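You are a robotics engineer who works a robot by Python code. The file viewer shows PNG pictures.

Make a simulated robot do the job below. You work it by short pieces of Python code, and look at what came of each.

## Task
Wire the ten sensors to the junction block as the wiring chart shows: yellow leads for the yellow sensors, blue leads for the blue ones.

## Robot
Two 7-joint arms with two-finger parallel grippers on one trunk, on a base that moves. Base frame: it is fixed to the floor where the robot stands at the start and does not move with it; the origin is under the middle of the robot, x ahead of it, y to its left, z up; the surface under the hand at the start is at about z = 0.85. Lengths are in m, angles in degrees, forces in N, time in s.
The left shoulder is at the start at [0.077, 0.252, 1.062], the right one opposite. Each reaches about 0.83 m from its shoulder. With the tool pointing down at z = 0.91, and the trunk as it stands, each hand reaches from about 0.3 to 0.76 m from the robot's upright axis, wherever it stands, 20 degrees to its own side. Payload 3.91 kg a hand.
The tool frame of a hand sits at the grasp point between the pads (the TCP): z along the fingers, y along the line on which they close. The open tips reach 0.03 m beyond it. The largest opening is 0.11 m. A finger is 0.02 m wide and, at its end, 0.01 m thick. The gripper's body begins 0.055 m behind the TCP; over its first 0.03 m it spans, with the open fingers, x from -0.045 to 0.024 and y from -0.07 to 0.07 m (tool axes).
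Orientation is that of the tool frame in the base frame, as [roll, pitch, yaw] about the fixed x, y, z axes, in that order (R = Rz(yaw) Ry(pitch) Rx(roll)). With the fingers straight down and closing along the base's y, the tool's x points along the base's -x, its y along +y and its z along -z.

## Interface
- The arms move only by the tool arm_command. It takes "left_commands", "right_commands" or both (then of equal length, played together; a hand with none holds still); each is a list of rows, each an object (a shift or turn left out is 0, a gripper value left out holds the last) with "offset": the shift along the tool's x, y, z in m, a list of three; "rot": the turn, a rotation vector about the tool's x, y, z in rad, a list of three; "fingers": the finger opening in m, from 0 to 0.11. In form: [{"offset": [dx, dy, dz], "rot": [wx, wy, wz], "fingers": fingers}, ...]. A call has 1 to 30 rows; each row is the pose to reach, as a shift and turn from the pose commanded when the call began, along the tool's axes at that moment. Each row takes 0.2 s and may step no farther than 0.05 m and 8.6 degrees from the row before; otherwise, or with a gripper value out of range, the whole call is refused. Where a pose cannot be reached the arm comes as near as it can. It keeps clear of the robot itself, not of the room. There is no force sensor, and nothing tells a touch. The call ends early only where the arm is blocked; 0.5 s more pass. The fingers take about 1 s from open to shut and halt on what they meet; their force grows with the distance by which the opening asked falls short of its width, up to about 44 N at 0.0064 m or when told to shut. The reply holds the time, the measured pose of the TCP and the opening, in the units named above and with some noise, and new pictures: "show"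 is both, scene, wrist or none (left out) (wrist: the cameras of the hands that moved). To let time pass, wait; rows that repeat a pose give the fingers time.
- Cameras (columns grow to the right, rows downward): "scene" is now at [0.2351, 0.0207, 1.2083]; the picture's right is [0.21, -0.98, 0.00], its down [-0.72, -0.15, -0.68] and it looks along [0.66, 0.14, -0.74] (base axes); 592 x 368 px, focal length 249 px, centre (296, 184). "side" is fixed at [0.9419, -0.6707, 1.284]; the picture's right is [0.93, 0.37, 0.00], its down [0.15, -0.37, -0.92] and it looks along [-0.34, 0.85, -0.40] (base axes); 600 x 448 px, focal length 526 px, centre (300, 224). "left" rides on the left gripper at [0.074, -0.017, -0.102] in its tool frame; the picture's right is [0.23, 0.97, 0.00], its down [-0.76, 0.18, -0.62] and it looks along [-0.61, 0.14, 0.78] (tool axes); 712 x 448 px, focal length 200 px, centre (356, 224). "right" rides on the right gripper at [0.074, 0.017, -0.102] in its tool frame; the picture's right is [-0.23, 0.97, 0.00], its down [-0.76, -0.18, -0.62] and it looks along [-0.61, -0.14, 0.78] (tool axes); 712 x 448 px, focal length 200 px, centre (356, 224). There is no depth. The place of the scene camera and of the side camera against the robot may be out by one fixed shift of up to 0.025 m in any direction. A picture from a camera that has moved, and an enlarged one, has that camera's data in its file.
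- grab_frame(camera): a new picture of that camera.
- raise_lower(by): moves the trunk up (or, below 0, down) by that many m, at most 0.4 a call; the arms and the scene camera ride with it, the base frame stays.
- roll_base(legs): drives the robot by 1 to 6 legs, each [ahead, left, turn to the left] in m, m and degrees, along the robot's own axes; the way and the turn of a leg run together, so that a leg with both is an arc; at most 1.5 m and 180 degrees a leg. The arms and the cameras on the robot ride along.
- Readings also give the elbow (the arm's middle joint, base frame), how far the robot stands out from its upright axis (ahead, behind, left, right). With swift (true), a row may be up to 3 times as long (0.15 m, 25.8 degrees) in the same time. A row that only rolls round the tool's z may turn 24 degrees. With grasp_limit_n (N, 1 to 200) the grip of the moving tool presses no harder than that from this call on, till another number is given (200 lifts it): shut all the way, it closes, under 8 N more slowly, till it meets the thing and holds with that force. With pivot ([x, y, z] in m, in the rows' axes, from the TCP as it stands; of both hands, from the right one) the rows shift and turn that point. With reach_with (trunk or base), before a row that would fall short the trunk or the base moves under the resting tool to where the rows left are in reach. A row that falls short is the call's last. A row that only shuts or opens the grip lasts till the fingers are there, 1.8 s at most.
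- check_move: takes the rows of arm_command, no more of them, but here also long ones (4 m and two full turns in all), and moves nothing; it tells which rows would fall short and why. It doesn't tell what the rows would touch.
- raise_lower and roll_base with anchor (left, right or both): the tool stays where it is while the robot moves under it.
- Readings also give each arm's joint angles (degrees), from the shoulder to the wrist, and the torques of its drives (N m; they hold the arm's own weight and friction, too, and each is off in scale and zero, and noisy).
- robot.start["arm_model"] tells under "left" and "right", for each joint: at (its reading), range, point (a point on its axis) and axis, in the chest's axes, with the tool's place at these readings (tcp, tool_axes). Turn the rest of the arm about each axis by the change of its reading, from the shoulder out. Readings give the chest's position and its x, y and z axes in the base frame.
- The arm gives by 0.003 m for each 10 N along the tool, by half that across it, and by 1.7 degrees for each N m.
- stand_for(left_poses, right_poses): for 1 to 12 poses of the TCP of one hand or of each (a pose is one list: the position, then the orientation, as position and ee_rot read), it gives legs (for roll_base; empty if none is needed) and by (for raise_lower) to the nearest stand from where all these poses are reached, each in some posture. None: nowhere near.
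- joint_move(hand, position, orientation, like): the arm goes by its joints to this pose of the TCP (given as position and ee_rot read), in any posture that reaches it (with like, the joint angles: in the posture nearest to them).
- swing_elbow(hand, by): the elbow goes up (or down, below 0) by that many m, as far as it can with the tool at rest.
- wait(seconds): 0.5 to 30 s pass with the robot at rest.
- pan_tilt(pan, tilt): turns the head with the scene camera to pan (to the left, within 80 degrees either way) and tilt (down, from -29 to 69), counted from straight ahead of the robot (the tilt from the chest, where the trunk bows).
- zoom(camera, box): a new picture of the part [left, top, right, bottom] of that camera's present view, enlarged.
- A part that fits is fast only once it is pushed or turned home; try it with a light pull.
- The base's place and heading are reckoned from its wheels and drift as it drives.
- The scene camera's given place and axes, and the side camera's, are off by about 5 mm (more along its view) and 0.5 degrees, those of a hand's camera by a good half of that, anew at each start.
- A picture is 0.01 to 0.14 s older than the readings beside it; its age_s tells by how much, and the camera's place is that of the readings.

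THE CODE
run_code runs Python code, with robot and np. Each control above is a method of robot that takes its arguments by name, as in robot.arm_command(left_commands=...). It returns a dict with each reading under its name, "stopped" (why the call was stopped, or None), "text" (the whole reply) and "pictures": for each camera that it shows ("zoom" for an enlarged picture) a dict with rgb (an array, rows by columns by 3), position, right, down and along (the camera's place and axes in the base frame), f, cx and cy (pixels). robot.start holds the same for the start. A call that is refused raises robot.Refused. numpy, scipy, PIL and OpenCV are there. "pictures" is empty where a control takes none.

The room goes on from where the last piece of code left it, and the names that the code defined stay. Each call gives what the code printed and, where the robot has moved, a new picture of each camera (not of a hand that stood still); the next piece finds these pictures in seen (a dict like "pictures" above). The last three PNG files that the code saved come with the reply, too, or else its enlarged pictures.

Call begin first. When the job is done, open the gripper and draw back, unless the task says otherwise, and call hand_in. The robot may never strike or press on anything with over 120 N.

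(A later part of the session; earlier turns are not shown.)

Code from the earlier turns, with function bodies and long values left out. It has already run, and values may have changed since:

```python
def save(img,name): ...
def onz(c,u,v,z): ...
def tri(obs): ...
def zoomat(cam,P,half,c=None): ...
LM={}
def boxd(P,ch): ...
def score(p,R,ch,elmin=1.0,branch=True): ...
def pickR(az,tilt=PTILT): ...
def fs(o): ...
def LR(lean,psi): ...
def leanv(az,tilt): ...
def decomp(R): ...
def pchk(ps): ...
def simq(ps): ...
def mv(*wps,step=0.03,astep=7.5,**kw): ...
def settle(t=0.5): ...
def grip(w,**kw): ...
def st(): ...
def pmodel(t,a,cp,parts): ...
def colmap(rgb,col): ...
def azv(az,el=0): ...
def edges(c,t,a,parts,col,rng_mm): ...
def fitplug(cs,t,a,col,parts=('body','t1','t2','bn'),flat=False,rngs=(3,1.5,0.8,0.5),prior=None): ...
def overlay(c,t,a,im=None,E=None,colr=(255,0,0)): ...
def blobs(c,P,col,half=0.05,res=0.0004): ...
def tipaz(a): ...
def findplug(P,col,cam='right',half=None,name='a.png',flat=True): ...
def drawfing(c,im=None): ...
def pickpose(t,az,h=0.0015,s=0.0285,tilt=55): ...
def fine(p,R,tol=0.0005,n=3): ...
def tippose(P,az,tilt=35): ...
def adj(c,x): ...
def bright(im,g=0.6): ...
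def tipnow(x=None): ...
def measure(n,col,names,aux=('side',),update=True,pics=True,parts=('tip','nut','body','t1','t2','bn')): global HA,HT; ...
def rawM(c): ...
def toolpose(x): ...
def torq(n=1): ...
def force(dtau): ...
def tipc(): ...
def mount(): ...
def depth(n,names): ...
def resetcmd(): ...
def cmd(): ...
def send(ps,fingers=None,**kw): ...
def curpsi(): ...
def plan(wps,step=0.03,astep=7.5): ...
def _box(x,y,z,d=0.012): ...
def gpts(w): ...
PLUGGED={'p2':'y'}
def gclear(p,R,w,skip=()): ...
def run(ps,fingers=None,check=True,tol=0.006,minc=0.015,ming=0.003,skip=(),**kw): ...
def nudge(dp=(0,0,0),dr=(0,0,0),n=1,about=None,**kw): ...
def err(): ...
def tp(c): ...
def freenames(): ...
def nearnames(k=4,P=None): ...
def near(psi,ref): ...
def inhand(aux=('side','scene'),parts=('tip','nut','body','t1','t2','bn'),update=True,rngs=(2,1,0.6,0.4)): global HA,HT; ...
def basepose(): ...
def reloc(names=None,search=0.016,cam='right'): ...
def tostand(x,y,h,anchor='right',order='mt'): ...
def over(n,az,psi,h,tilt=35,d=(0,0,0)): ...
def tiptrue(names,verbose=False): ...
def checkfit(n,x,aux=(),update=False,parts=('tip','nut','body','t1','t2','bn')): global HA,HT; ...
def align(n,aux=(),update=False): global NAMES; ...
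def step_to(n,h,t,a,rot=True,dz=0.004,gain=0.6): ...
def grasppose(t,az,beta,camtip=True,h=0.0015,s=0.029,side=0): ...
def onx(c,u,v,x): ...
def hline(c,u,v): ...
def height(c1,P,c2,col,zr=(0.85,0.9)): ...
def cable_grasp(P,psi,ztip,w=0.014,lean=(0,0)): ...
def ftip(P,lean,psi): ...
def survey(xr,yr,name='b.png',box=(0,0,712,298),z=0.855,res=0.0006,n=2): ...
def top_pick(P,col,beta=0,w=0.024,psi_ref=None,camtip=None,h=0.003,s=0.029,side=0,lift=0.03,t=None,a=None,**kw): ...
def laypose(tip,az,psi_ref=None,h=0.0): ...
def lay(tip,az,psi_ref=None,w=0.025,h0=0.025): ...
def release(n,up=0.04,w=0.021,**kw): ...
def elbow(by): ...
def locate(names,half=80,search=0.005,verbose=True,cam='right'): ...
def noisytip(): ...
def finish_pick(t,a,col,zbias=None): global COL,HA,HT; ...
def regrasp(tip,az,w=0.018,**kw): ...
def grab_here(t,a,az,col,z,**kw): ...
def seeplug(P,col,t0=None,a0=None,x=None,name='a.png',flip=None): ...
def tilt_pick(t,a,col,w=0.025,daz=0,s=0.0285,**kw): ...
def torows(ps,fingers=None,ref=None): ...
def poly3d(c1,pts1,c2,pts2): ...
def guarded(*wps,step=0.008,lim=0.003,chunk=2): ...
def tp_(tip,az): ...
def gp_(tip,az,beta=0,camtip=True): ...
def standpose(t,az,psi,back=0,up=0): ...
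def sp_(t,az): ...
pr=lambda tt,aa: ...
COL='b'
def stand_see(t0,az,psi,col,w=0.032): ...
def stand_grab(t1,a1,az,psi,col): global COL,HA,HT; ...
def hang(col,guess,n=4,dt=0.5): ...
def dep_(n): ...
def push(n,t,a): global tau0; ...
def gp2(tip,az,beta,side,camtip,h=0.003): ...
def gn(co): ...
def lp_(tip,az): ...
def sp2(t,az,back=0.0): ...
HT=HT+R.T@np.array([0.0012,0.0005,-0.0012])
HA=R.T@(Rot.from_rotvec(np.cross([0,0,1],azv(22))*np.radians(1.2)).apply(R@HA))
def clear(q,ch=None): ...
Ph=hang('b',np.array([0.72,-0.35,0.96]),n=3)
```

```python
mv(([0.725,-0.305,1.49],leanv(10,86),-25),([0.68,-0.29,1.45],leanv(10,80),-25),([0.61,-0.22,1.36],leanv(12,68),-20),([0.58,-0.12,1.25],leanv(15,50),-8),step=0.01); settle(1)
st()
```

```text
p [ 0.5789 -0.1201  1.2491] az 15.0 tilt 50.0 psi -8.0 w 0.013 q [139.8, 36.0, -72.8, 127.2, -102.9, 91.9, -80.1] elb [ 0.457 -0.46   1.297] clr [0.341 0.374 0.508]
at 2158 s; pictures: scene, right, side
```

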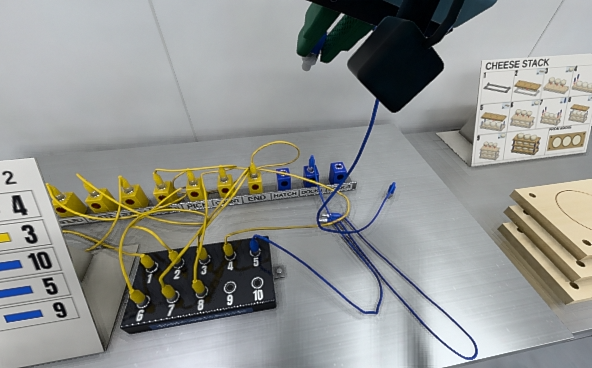

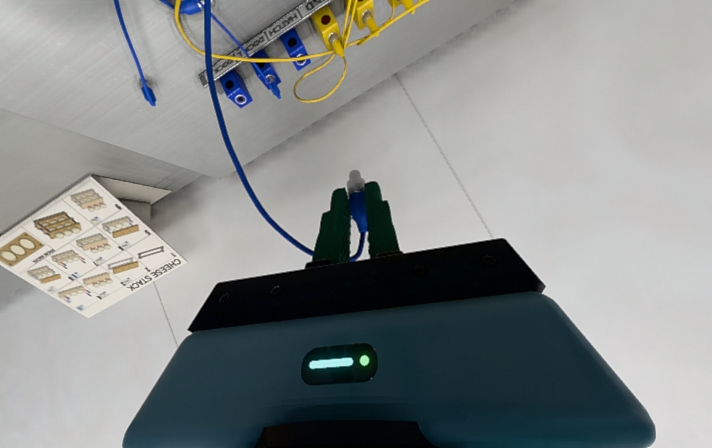

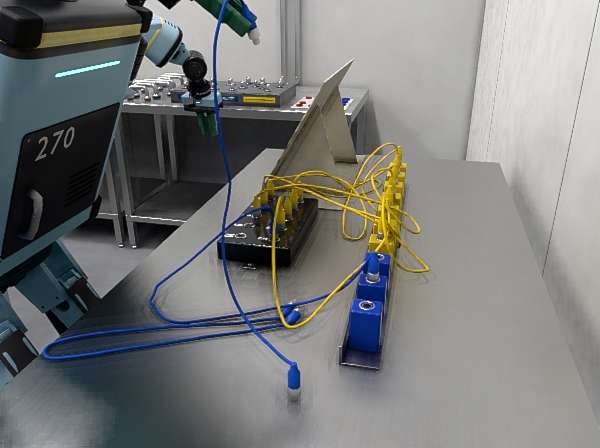

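```python
tostand(0.04,0.07,0); st()
mv(over('p10',22,22,0.13),over('p10',22,22,0.05),step=0.012); settle(1)
print(reloc(['p9','p10']))
st()
```

```text
base [ 0.043  0.072 -0.273] None
p [ 0.5836 -0.1212  1.2488] az 15.0 tilt 50.1 psi -7.8 w 0.013 q [131.5, 49.8, -73.7, 114.2, -105.8, 80.4, -105.9] elb [ 0.323 -0.419  1.248] clr [0.342 0.327 0.503]
reloc ['p9', 'p10'] [-4.8 -0.2 -1.5] [-0.02  0.02 -0.12] res 0.04 base [ 0.038  0.073 -0.396]
None
p [ 0.5112 -0.0304  0.9831] az 21.9 tilt 35.0 psi 21.9 w 0.013 q [111.9, 40.9, -93.1, 128.3, -126.8, 74.0, -108.8] elb [ 0.367 -0.377  1.154] clr [0.206 0.223 0.534]
at 2169 s; pictures: scene, right, left, side, 4187_zoom.png
```

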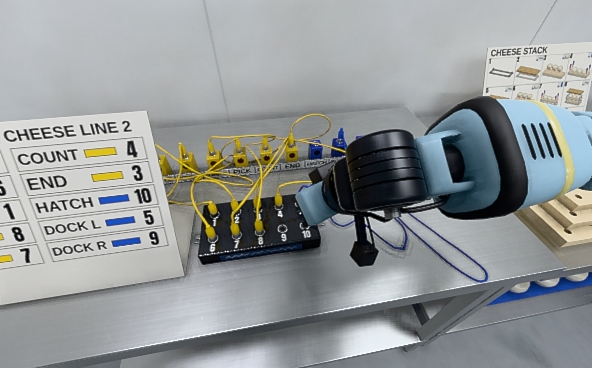

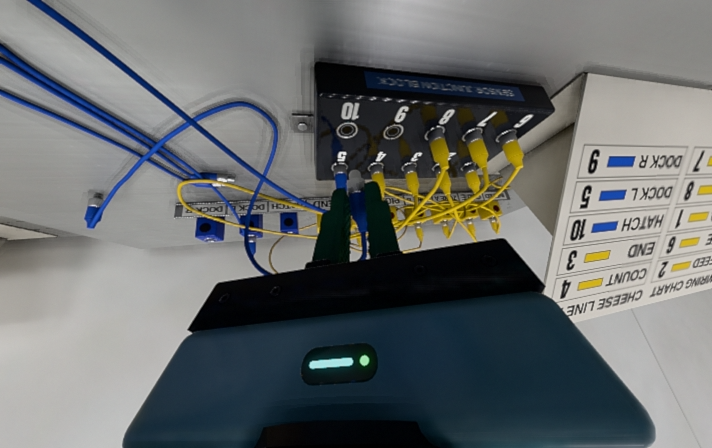

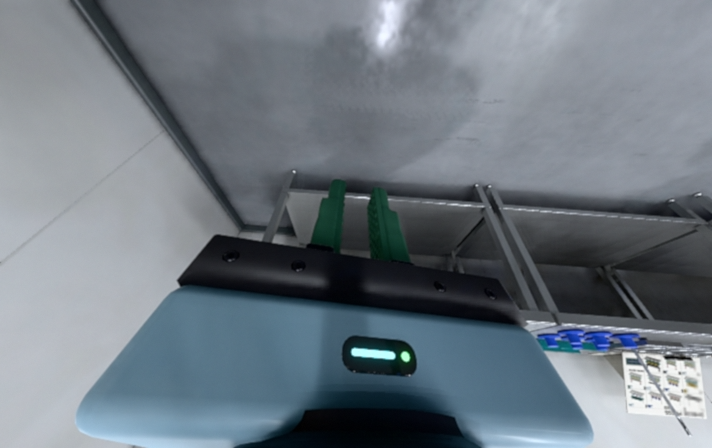

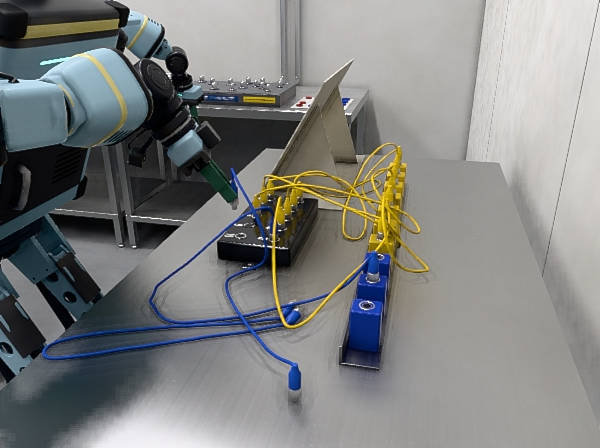

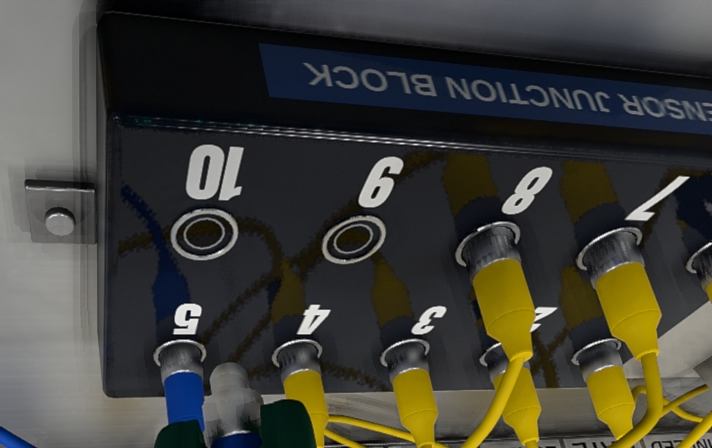

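```python
mv(over('p10',22,22,0.018),step=0.008); settle(0.7)
t,a=align('p10',aux=('side',),update=False); print(t,a); st()
```

```text
locate ['p10', 'p9'] shift mm [ 0.32  1.   -0.33] deg [-0.06 -0.03  0.07] res 1.3
 fit 109 82 0.121 change mm [-0.35 -0.49  0.47] tip-socket [-3.04 -0.9  17.16] lean [-0.1  0.2]
 at [-2.11 -0.83  9.15] [0.2 0.2] ['p10', 'p9']
 at [-0.39 -0.12  4.62] [0.4 0.3] ['p10', 'p9']
 fit 117 75 0.142 change mm [-0.07 -0.34  0.32] tip-socket [-0.46 -0.47  4.94] lean [-0.1  0.5]
[ 0.5343 -0.0211  0.8897] [0.0062 0.0056 1.    ]
p [ 0.5183 -0.0288  0.9388] az 21.4 tilt 35.1 psi 22.1 w 0.013 q [107.0, 39.7, -96.1, 125.4, -133.5, 71.3, -108.5] elb [ 0.365 -0.373  1.129] clr [0.193 0.184 0.528]
at 2174 s; pictures: scene, right, side, m.png
```

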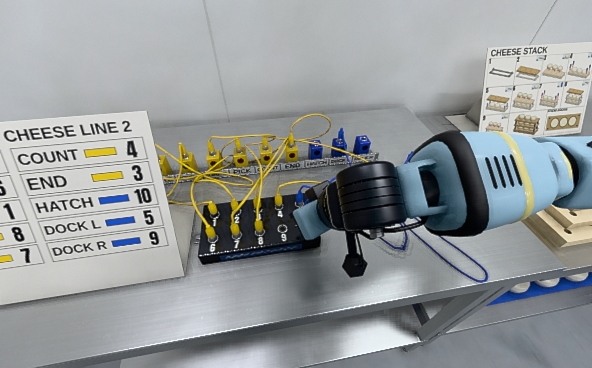

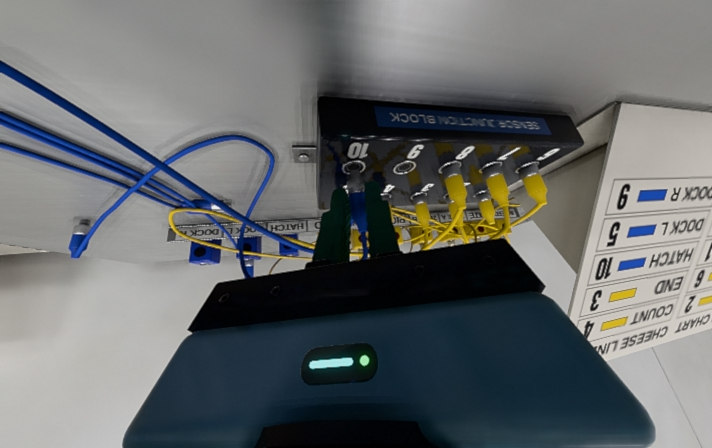

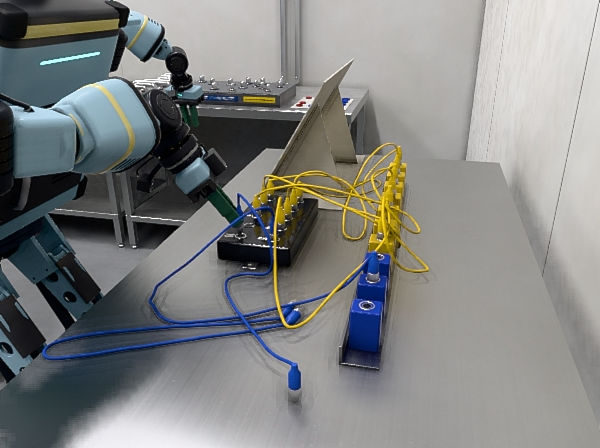

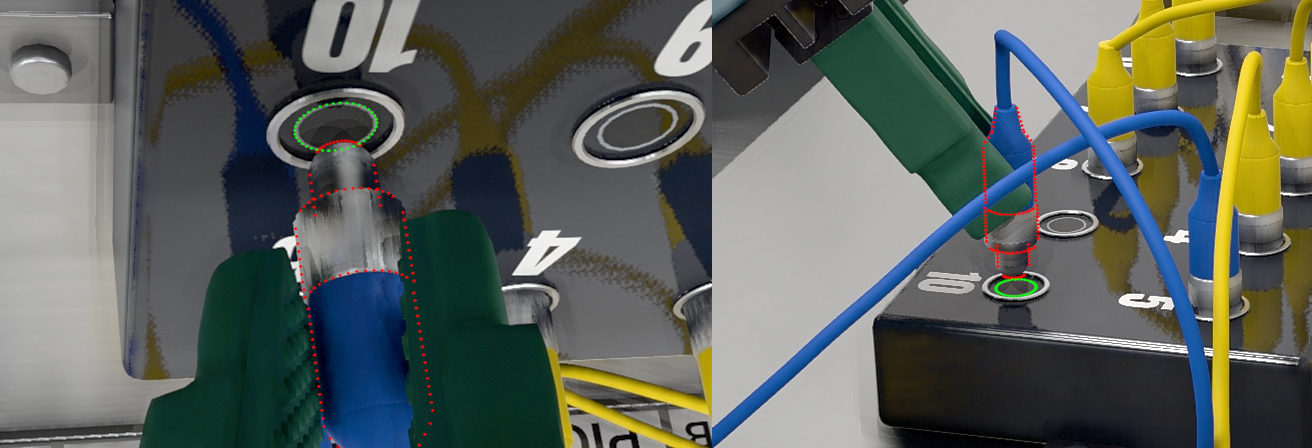

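```python
push('p10',t,a); st()
```

```text
enter [ 0.96  0.38 -4.73] F [ 0.4 -1.4  6.2] 1
 cmd -11.2 [ 1.05  0.41 -6.16] F [ 1.9 -2.2 11.6] 1
 cmd -15.4 [  1.24   0.48 -10.4 ] F [-0.1 -2.  10.2] 1
 cmd -19.6 [  1.09   0.38 -10.28] F [ 0.4 -2.7 16.1] 1
 pull [  0.89   0.3  -10.27] F [ 0.6 -3.9  0.1]
 end [  1.16   0.46 -10.43]
p [ 0.5185 -0.0281  0.9231] az 21.4 tilt 35.1 psi 22.1 w 0.013 q [105.0, 39.6, -96.8, 124.9, -136.6, 70.6, -107.9] elb [ 0.368 -0.373  1.116] clr [0.19  0.171 0.528]
at 2185 s; pictures: scene, right, side, m.png
```

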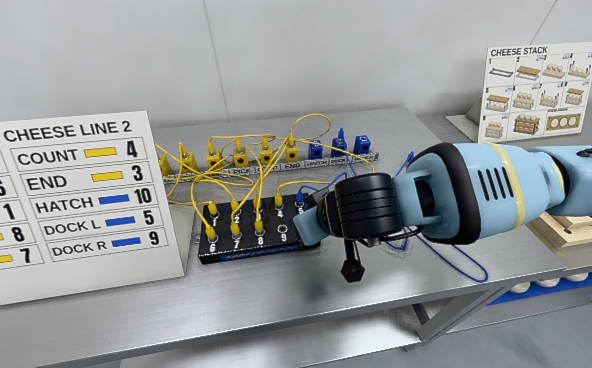

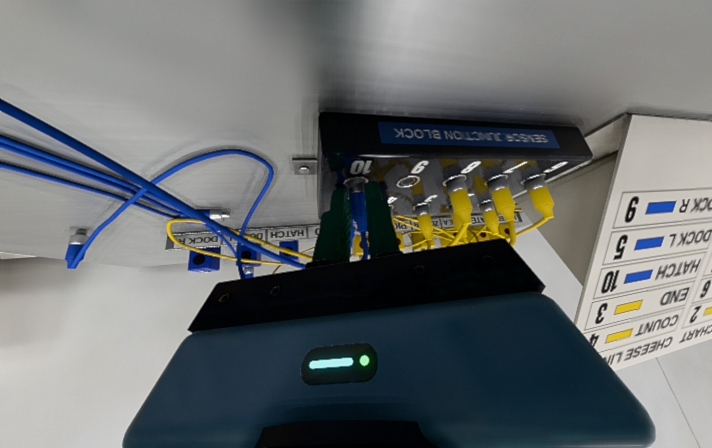

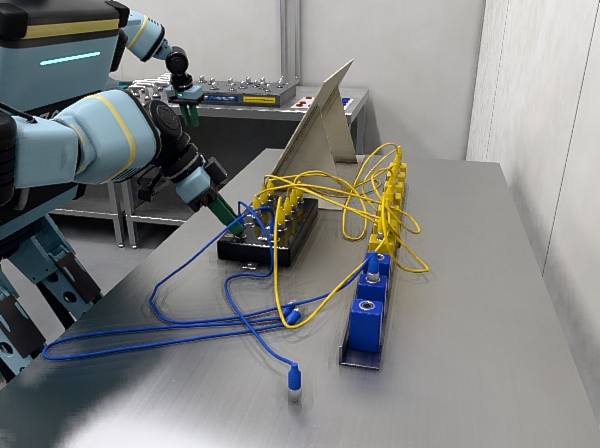

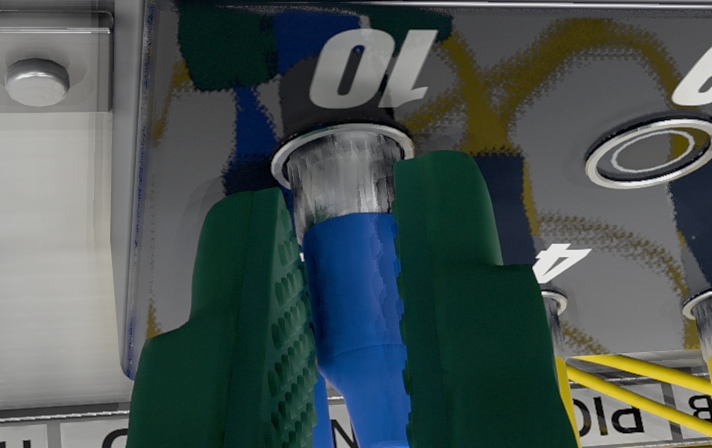

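```python
release('p10',up=0.08); st(); print(PLUGGED)
z=zoomat('side',np.array([0.71,-0.353,0.88]),70); save(z['rgb'],'a.png')
```

```text
p [ 0.4926 -0.0409  1.0389] az 21.4 tilt 35.1 psi 22.1 w 0.0212 q [117.7, 42.8, -87.9, 132.1, -117.4, 78.7, -109.7] elb [ 0.359 -0.385  1.188] clr [0.233 0.265 0.551]
{'p2': 'y', 'INFEED': 'y', 'p1': 'y', 'ZONEA': 'y', 'GATE': 'y', 'p6': 'y', 'p3': 'y', 'END': 'y', 'p5': 'b', 'DOCKL': 'b', 'p4': 'y', 'COUNT': 'y', 'p7': 'y', 'PICK': 'y', 'p8': 'y', 'ZONEB': 'y', 'p10': 'b'}
at 2188 s; pictures: scene, right, side, a.png
```

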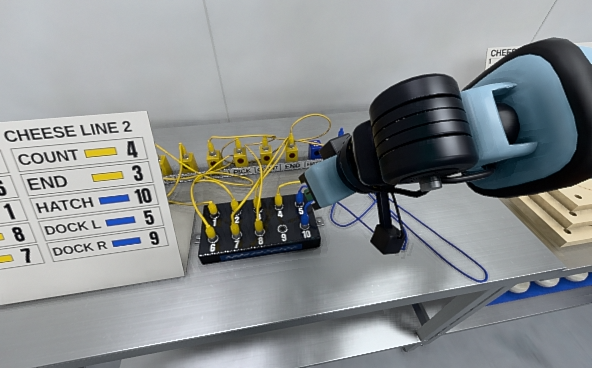

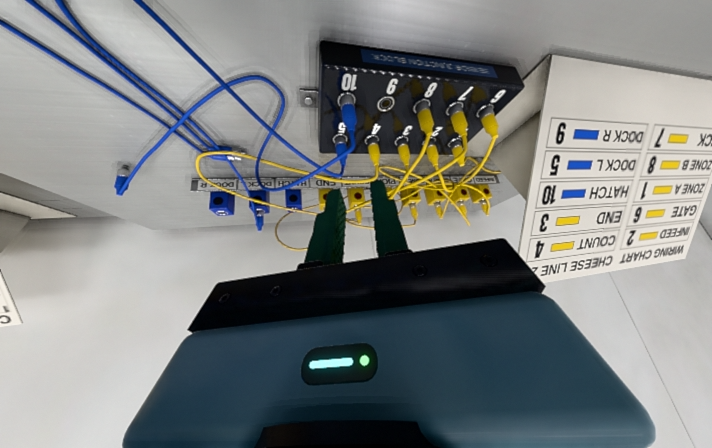

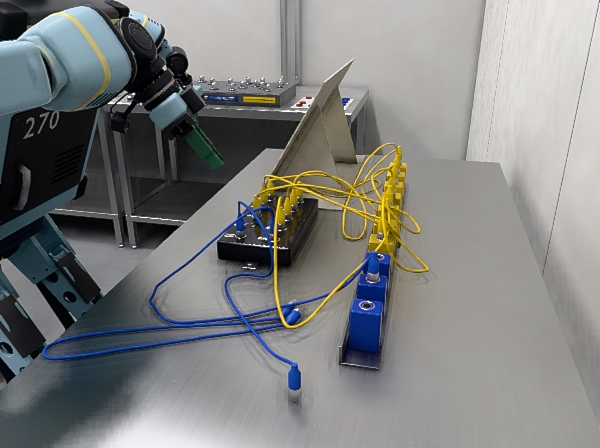

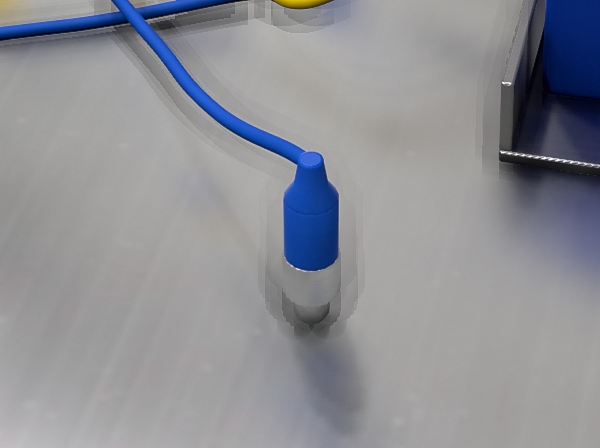

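```python
ts=onz(z,311,160,0.903); print(ts); ts[2]=0.849
mv(([0.56,-0.15,1.14],leanv(20,25),10),([0.64,-0.27,1.14],leanv(30,15),-10),step=0.03)
tostand(0.16,-0.02,0); st()
mv(([0.68,-0.36,1.12],leanv(80,15),-255),step=0.03,astep=7.5); st()
```

```text
[ 0.7136 -0.3554  0.903 ]
base [ 0.161 -0.02  -0.296] None
p [ 0.6398 -0.2693  1.1408] az 29.7 tilt 15.0 psi -9.9 w 0.0212 q [126.0, 54.8, -76.7, 111.1, -81.9, 95.7, -112.2] elb [ 0.425 -0.528  1.218] clr [0.43  0.298 0.396]
p [ 0.6806 -0.3628  1.1217] az 80.0 tilt 15.0 psi -255.0 w 0.0212 q [123.7, 58.6, -79.9, 90.1, -73.4, 98.1, 110.4] elb [ 0.411 -0.542  1.204] clr [0.549 0.285 0.325]
at 2203 s; pictures: scene, right, left, side
```

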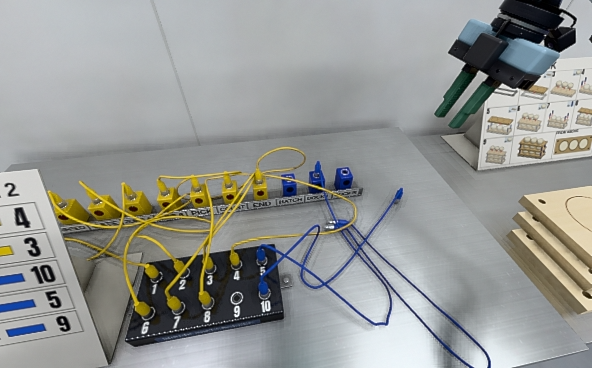

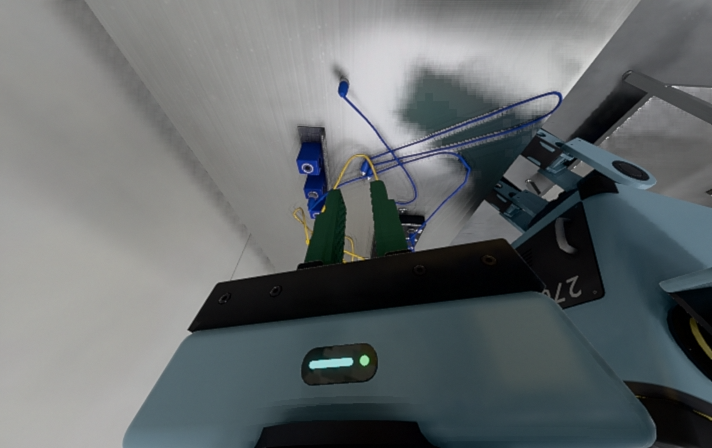

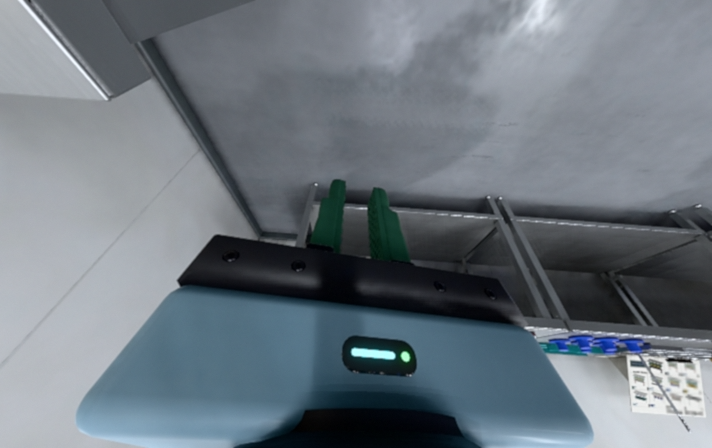

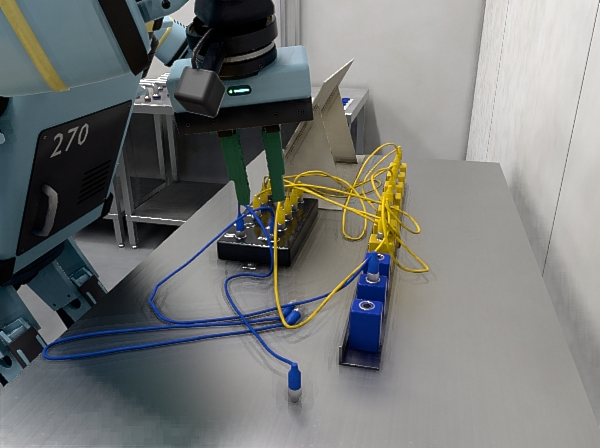

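```python
az=100
t1,a1=stand_see(ts,az,az-360,'b'); st()
```

```text
centroid [ 0.7095 -0.3506  0.8819] [0.0001, 0.0001]
 standing [ 0.7094 -0.349   0.8476] [ 0.0025 -0.0037  1.    ] 124 121 0.093
p [ 0.7225 -0.4152  0.9018] az 100.0 tilt 35.0 psi -260.0 w 0.0321 q [97.1, 51.8, -79.9, 57.1, -62.2, 86.4, 80.9] elb [ 0.437 -0.516  1.105] clr [0.55  0.152 0.27 ]
at 2208 s; pictures: scene, right, side, a.png
```

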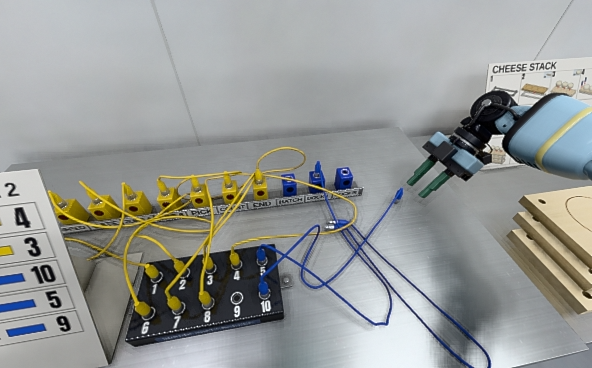

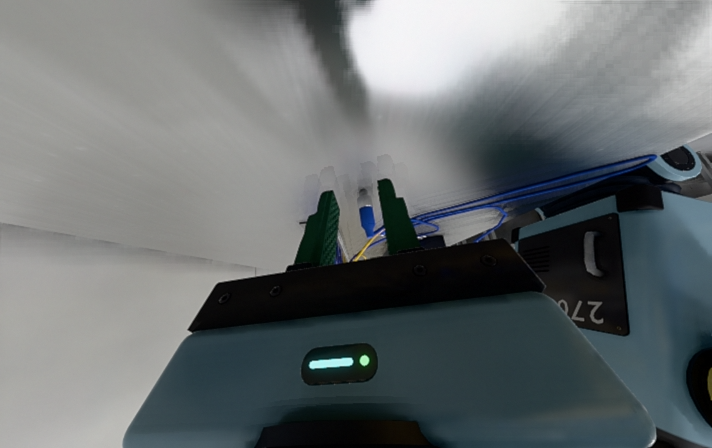

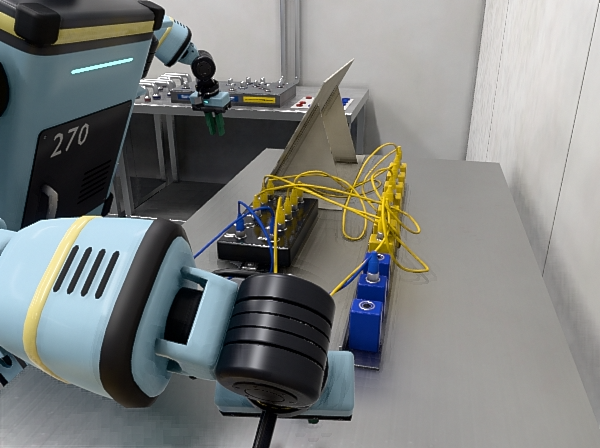

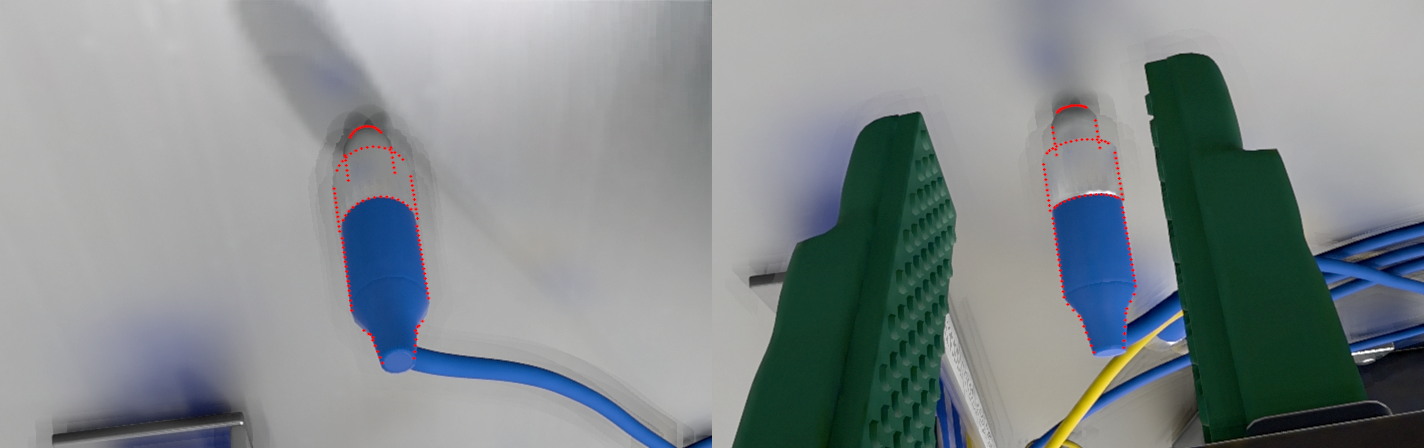

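```python
stand_grab(t1,a1,az,az-360,'b'); st()
```

```text
near [ 0.7099 -0.3489  0.8473] [ 0.0035 -0.006   1.    ] 62 59 0.082
 width 0.0135 HT [10.968  -0.0174 50.1653] [-0.5699  0.0011 -0.8217] 45 35 0.067
p [ 0.7144 -0.3701  0.9345] az 100.0 tilt 35.0 psi -260.0 w 0.0131 q [100.6, 54.4, -81.4, 69.8, -61.5, 83.4, 91.3] elb [ 0.429 -0.527  1.121] clr [0.55  0.181 0.279]
at 2215 s; pictures: scene, right, side, a.png
```

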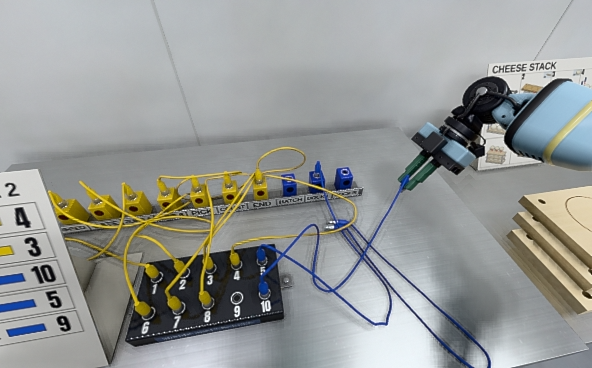

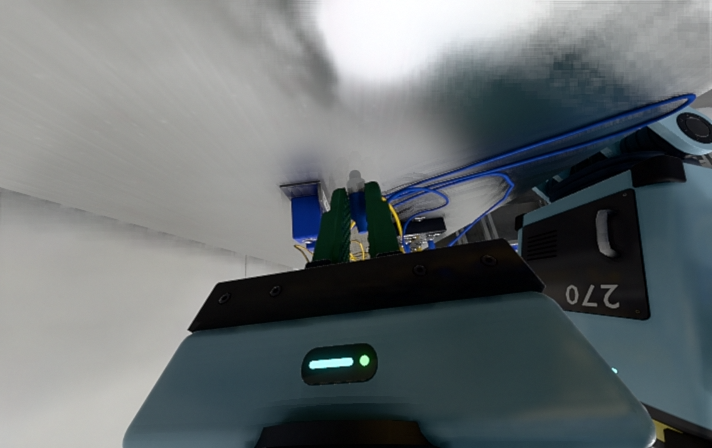

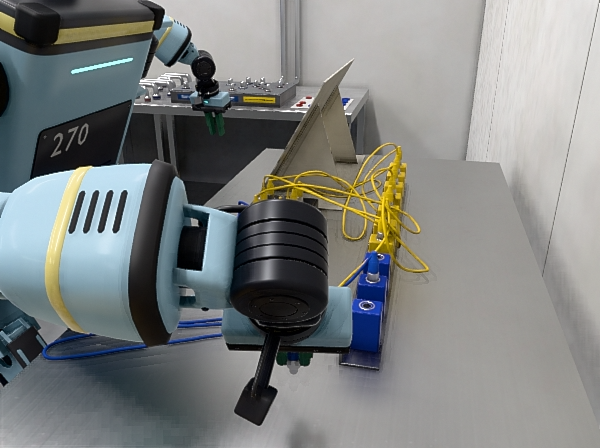

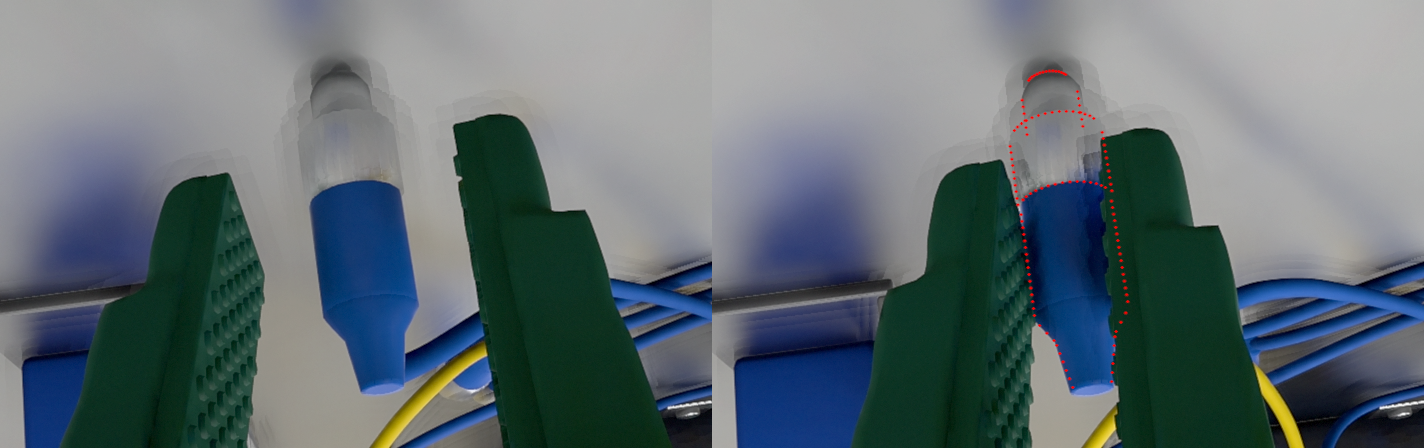

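```python
mv(([0.70,-0.33,1.05],leanv(100,28),-260),([0.68,-0.2,1.2],leanv(60,12),-255),step=0.02); st()
mv(([0.68,-0.18,1.2],leanv(20,12),5),step=0.02,astep=7.5); settle(1); st()
```

```text
p [ 0.6795 -0.2021  1.1993] az 60.0 tilt 12.0 psi -255.0 w 0.0131 q [132.3, 37.7, -79.1, 89.8, -73.3, 100.2, 131.6] elb [ 0.48  -0.456  1.263] clr [0.407 0.344 0.33 ]
p [ 0.6791 -0.1813  1.2014] az 20.0 tilt 12.0 psi 5.0 w 0.0131 q [124.2, 31.8, -66.3, 92.8, -87.3, 110.0, -123.0] elb [ 0.507 -0.427  1.234] clr [0.358 0.315 0.358]
at 2229 s; pictures: scene, right, side
```

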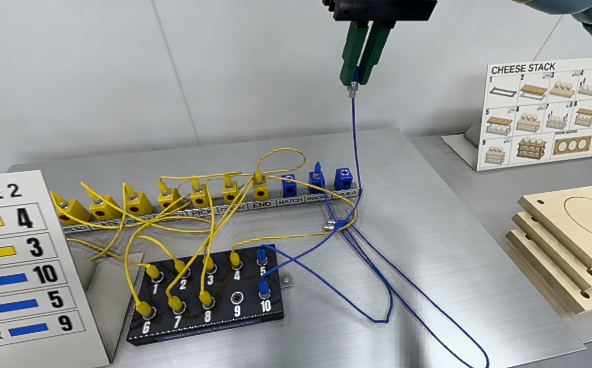

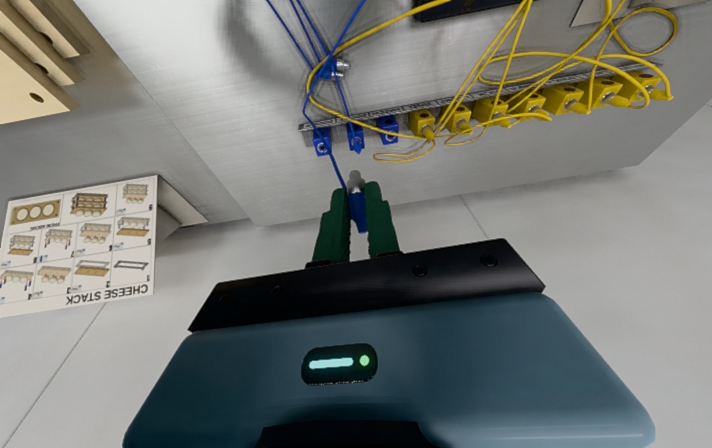

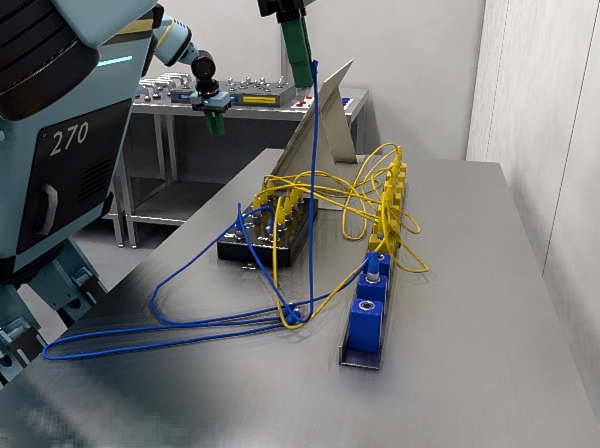

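```python
z1=zoomat('side',np.array([0.68,-0.2,0.87]),70); z2=zoomat('right',np.array([0.68,-0.2,0.86]),80); z3=zoomat('scene',np.array([0.68,-0.2,0.86]),60)
save(z1['rgb'],'a.png'); save(z2['rgb'],'b.png'); save(z3['rgb'],'c.png')
```

```text
at 2229 s; pictures: a.png, b.png, c.png
```

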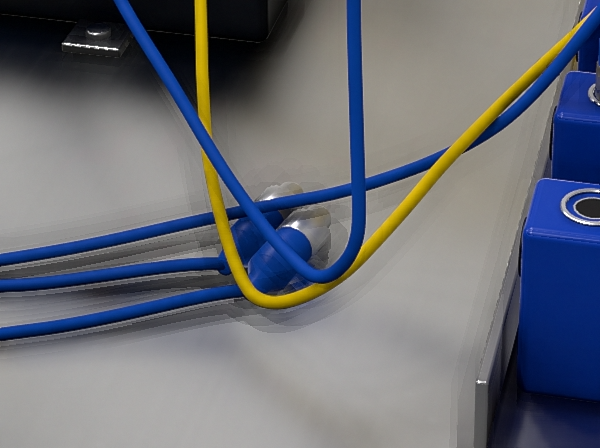

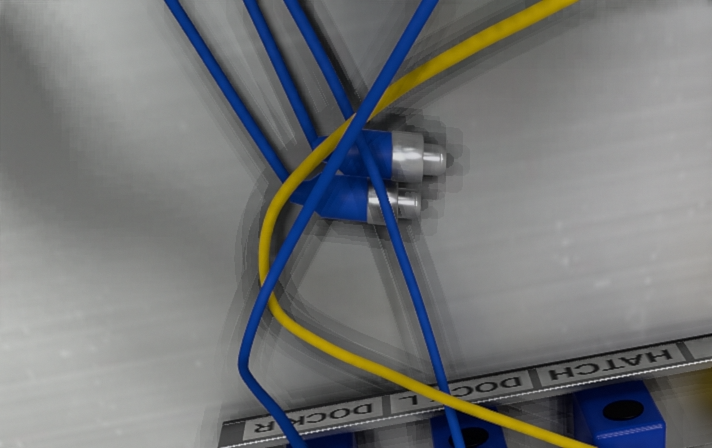

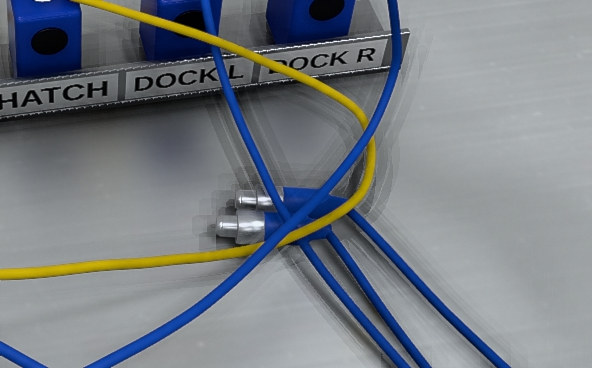

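```python
mv(([0.68,-0.15,1.27],leanv(15,15),5),([0.69,-0.07,1.28],leanv(10,20),5),step=0.012); settle(2)
mv(([0.71,-0.07,1.18],leanv(8,28),5),over('HATCH',5,5,0.11),step=0.012); settle(1); st()
```

```text
p [ 0.7544 -0.1019  1.0692] az 5.0 tilt 35.0 psi 5.0 w 0.0131 q [125.1, 26.3, -94.6, 98.7, -112.8, 75.9, -109.1] elb [ 0.521 -0.396  1.224] clr [0.262 0.306 0.31 ]
at 2239 s; pictures: scene, right, side
```

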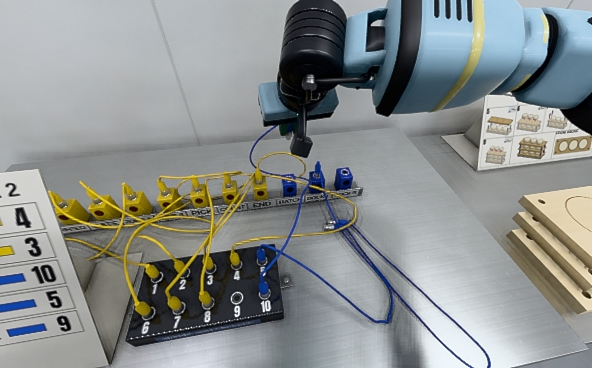

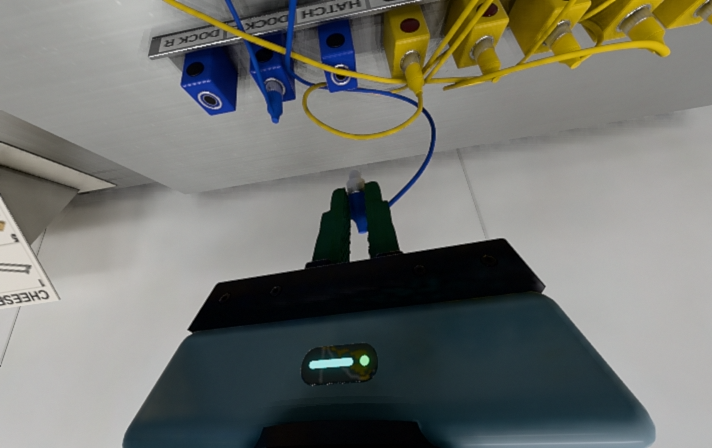

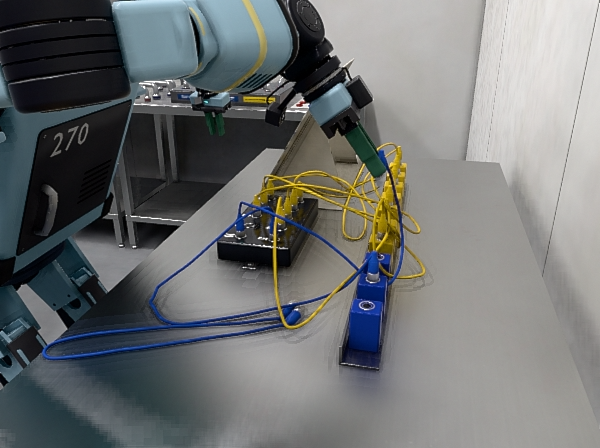

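```python
P=LM['HATCH']
z1=zoomat('side',P+[0,0,0.02],80); z2=zoomat('right',P,100); z3=zoomat('scene',P,60)
save(z1['rgb'],'a.png'); save(z2['rgb'],'b.png'); save(z3['rgb'],'c.png')
```

```text
at 2239 s; pictures: a.png, b.png, c.png
```

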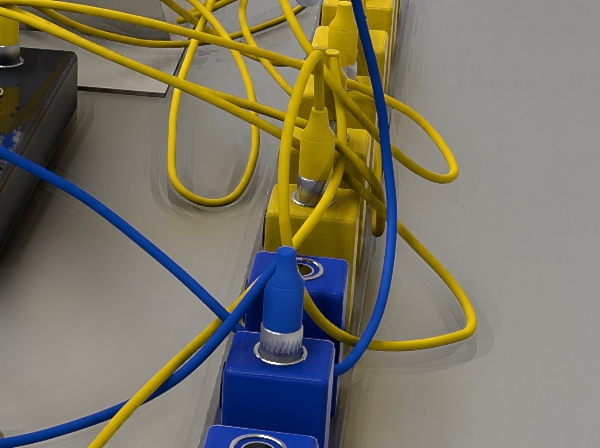

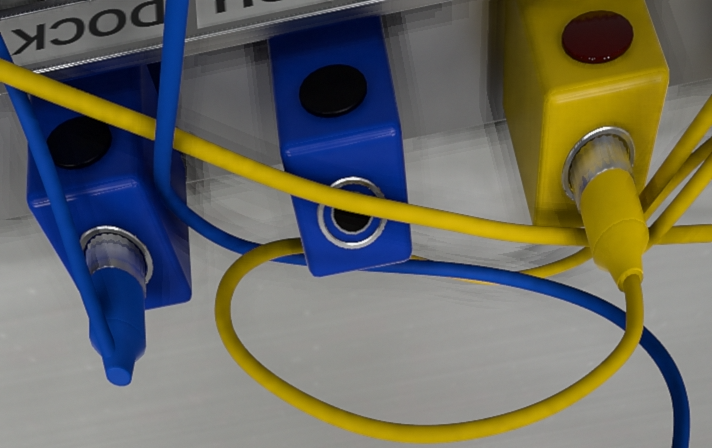

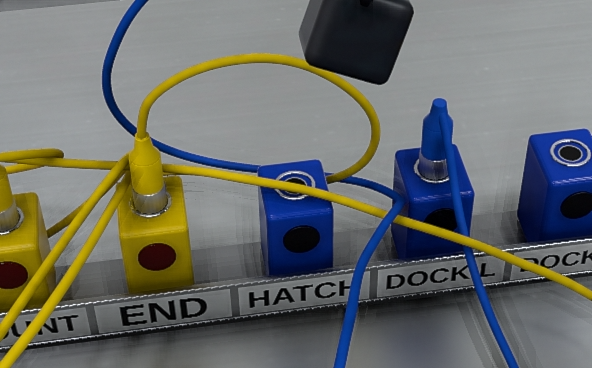

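```python
def ray(c,u,v):
    d=c['along']+c['right']*(u-c['cx'])/c['f']+c['down']*(v-c['cy'])/c['f']; return d/np.linalg.norm(d)
def curve3(cA,ptsA,cB,polyB):
    polyB=np.array(polyB,float); s=np.r_[0,np.cumsum(np.linalg.norm(np.diff(polyB,axis=0),axis=1))]; ss=np.arange(0,s[-1],1.0)
    B=np.c_[np.interp(ss,s,polyB[:,0]),np.interp(ss,s,polyB[:,1])]
    for p in ptsA:
        rs=[tri([(cA,*p),(cB,*b)]) for b in B]; e=np.array([r[1][0] for r in rs])
        idx=[i for i in range(len(e)) if e[i]<=e[max(0,i-15):i+16].min() and e[i]<0.002]
        print(p,[(((rs[i][0]-LM['HATCH'])*1000).round(0).tolist(),round(e[i]*1000,1)) for i in idx])
print('END loop')
curve3(z2,[(635,330),(590,385),(510,425),(430,435),(360,428),(300,405),(245,360),(222,310),(235,265)],z1,[(319,108),(319,58),(305,70),(293,100),(286,150),(283,200),(286,245),(310,300),(335,330),(365,345),(420,345),(465,335)])
print('COUNT')
curve3(z2,[(100,118),(200,150),(280,180),(350,202),(420,215),(500,230),(570,236)],z1,[(90,445),(150,385),(215,325),(250,290),(290,250),(320,215),(338,180),(343,140),(338,90),(333,55)])
print('COUNT scene')
curve3(z2,[(100,118),(200,150),(280,180),(350,202),(420,215),(500,230),(570,236)],z3,[(165,168),(230,177),(290,188),(350,203),(420,222),(500,250),(590,293)])
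```

```text
END loop
Traceback (most recent call last):
  File "code263", line 11, in <module>
    curve3(z2,[(635,330),(590,385),(510,425),(430,435),(360,428),(300,405),(245,360),(222,310),(235,265)],z1,[(319,108),(319,58),(305,70),(293,100),(286,150),(283,200),(286,245),(310,300),(335,330),(365,345),(420,345),(465,335)])
    ~~~~~~^^^^^^^^^^^^^^^^^^^^^^^^^^^^^^^^^^^^^^^^^^^^^^^^^^^^^^^^^^^^^^^^^^^^^^^^^^^^^^^^^^^^^^^^^^^^^^^^^^^^^^^^^^^^^^^^^^^^^^^^^^^^^^^^^^^^^^^^^^^^^^^^^^^^^^^^^^^^^^^^^^^^^^^^^^^^^^^^^^^^^^^^^^^^^^^^^^^^^^^^^^^^^^^^^^^^^^^^^^^
  File "code263", line 7, in curve3
    rs=[tri([(cA,*p),(cB,*b)]) for b in B]; e=np.array([r[1][0] for r in rs])
        ~~~^^^^^^^^^^^^^^^^^^^
  File "code3", line 11, in tri
    for p,d in rs:
        ^^^
ValueError: too many values to unpack (expected 2)
at 2239 s; pictures: none, as the robot has not moved
```

```python
def ray(c,u,v):
    d=c['along']+c['right']*(u-c['cx'])/c['f']+c['down']*(v-c['cy'])/c['f']
    return np.array(c['position']),d/np.linalg.norm(d)
print('END loop')
curve3(z2,[(635,330),(590,385),(510,425),(430,435),(360,428),(300,405),(245,360),(222,310),(235,265)],z1,[(319,108),(319,58),(305,70),(293,100),(286,150),(283,200),(286,245),(310,300),(335,330),(365,345),(420,345),(465,335)])
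print('COUNT')
curve3(z2,[(100,118),(200,150),(280,180),(350,202),(420,215),(500,230),(570,236)],z1,[(90,445),(150,385),(215,325),(250,290),(290,250),(320,215),(338,180),(343,140),(338,90),(333,55)])
print('COUNT scene')
curve3(z2,[(100,118),(200,150),(280,180),(350,202),(420,215),(500,230),(570,236)],z3,[(165,168),(230,177),(290,188),(350,203),(420,222),(500,250),(590,293)])
print((tri([(z2,351,213),(z1,303,268)])[0]-LM['HATCH'])*1000, (tri([(z2,351,213),(z3,295,184)])[0]-LM['HATCH'])*1000)
```

```text
END loop
(635, 330) [([-1.0, 66.0, 55.0], np.float64(0.0)), ([-7.0, 63.0, 60.0], np.float64(0.0))]
(590, 385) [([-1.0, 52.0, 69.0], np.float64(0.0))]
(510, 425) [([-1.0, 30.0, 77.0], np.float64(0.0))]
(430, 435) [([3.0, 11.0, 72.0], np.float64(0.0)), ([-4.0, 11.0, 78.0], np.float64(0.1)), ([-4.0, 11.0, 78.0], np.float64(0.1))]
(360, 428) [([-6.0, -6.0, 74.0], np.float64(0.1)), ([-6.0, -6.0, 74.0], np.float64(0.1))]
(300, 405) [([-6.0, -20.0, 64.0], np.float64(0.0)), ([66.0, -31.0, -4.0], np.float64(0.4))]
(245, 360) [([-5.0, -33.0, 46.0], np.float64(0.0)), ([42.0, -45.0, -4.0], np.float64(0.0))]
(222, 310) [([3.0, -40.0, 19.0], np.float64(0.0)), ([3.0, -40.0, 18.0], np.float64(0.0)), ([3.0, -40.0, 18.0], np.float64(0.0)), ([20.0, -45.0, -1.0], np.float64(0.0))]
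(235, 265) []
COUNT
(100, 118) [([-33.0, -57.0, -6.0], np.float64(0.1)), ([-33.0, -57.0, -6.0], np.float64(0.1))]
(200, 150) [([-23.0, -35.0, -3.0], np.float64(0.0))]
(280, 180) [([-15.0, -17.0, 0.0], np.float64(0.1)), ([-15.0, -17.0, 0.0], np.float64(0.1))]
(350, 202) [([-8.0, -0.0, 3.0], np.float64(0.1)), ([-8.0, -0.0, 3.0], np.float64(0.1))]
(420, 215) [([-2.0, 18.0, 4.0], np.float64(0.0))]
(500, 230) [([5.0, 40.0, 7.0], np.float64(0.1)), ([5.0, 40.0, 7.0], np.float64(0.1))]
(570, 236) [([8.0, 60.0, 10.0], np.float64(0.0))]
COUNT scene
(100, 118) [([-36.0, -55.0, -1.0], np.float64(0.1)), ([-35.0, -56.0, -2.0], np.float64(0.1))]
(200, 150) [([-28.0, -34.0, 4.0], np.float64(0.1))]
(280, 180) [([-17.0, -17.0, 3.0], np.float64(0.0))]
(350, 202) [([-10.0, -0.0, 5.0], np.float64(0.1)), ([-10.0, -0.0, 5.0], np.float64(0.1))]
(420, 215) [([-6.0, 18.0, 10.0], np.float64(0.0))]
(500, 230) [([0.0, 39.0, 12.0], np.float64(0.0))]
(570, 236) [([2.0, 57.0, 18.0], np.float64(0.0))]
[-0.0294  0.2454 -0.6705] [-7.4348  0.419   6.7107]
at 2239 s; pictures: none, as the robot has not moved
```

```python
try: reloc(['HATCH','DOCKR'],search=0.008)
except Exception as e: print(e)
mv(over('HATCH',5,5,0.11,d=(-0.03,0,0)),over('HATCH',5,5,0.05,d=(-0.03,0,0)),step=0.008); settle(1); st()
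z1=zoomat('side',P+[0,0,0.04],80); z2=zoomat('right',P+[0,0,0.01],110)
save(z1['rgb'],'a.png'); save(z2['rgb'],'b.png')
```

```text
reloc ['HATCH', 'DOCKR'] [ 2.3 -0.4  0.6] [-0.01 -0.01  0.18] res 0.01 base [ 0.163 -0.022 -0.12 ]
p [ 0.7264 -0.1016  1.0089] az 5.0 tilt 35.0 psi 5.0 w 0.0131 q [119.1, 27.8, -98.7, 106.5, -121.3, 74.5, -99.9] elb [ 0.527 -0.404  1.198] clr [0.259 0.255 0.34 ]
at 2243 s; pictures: scene, right, side, a.png, b.png
```

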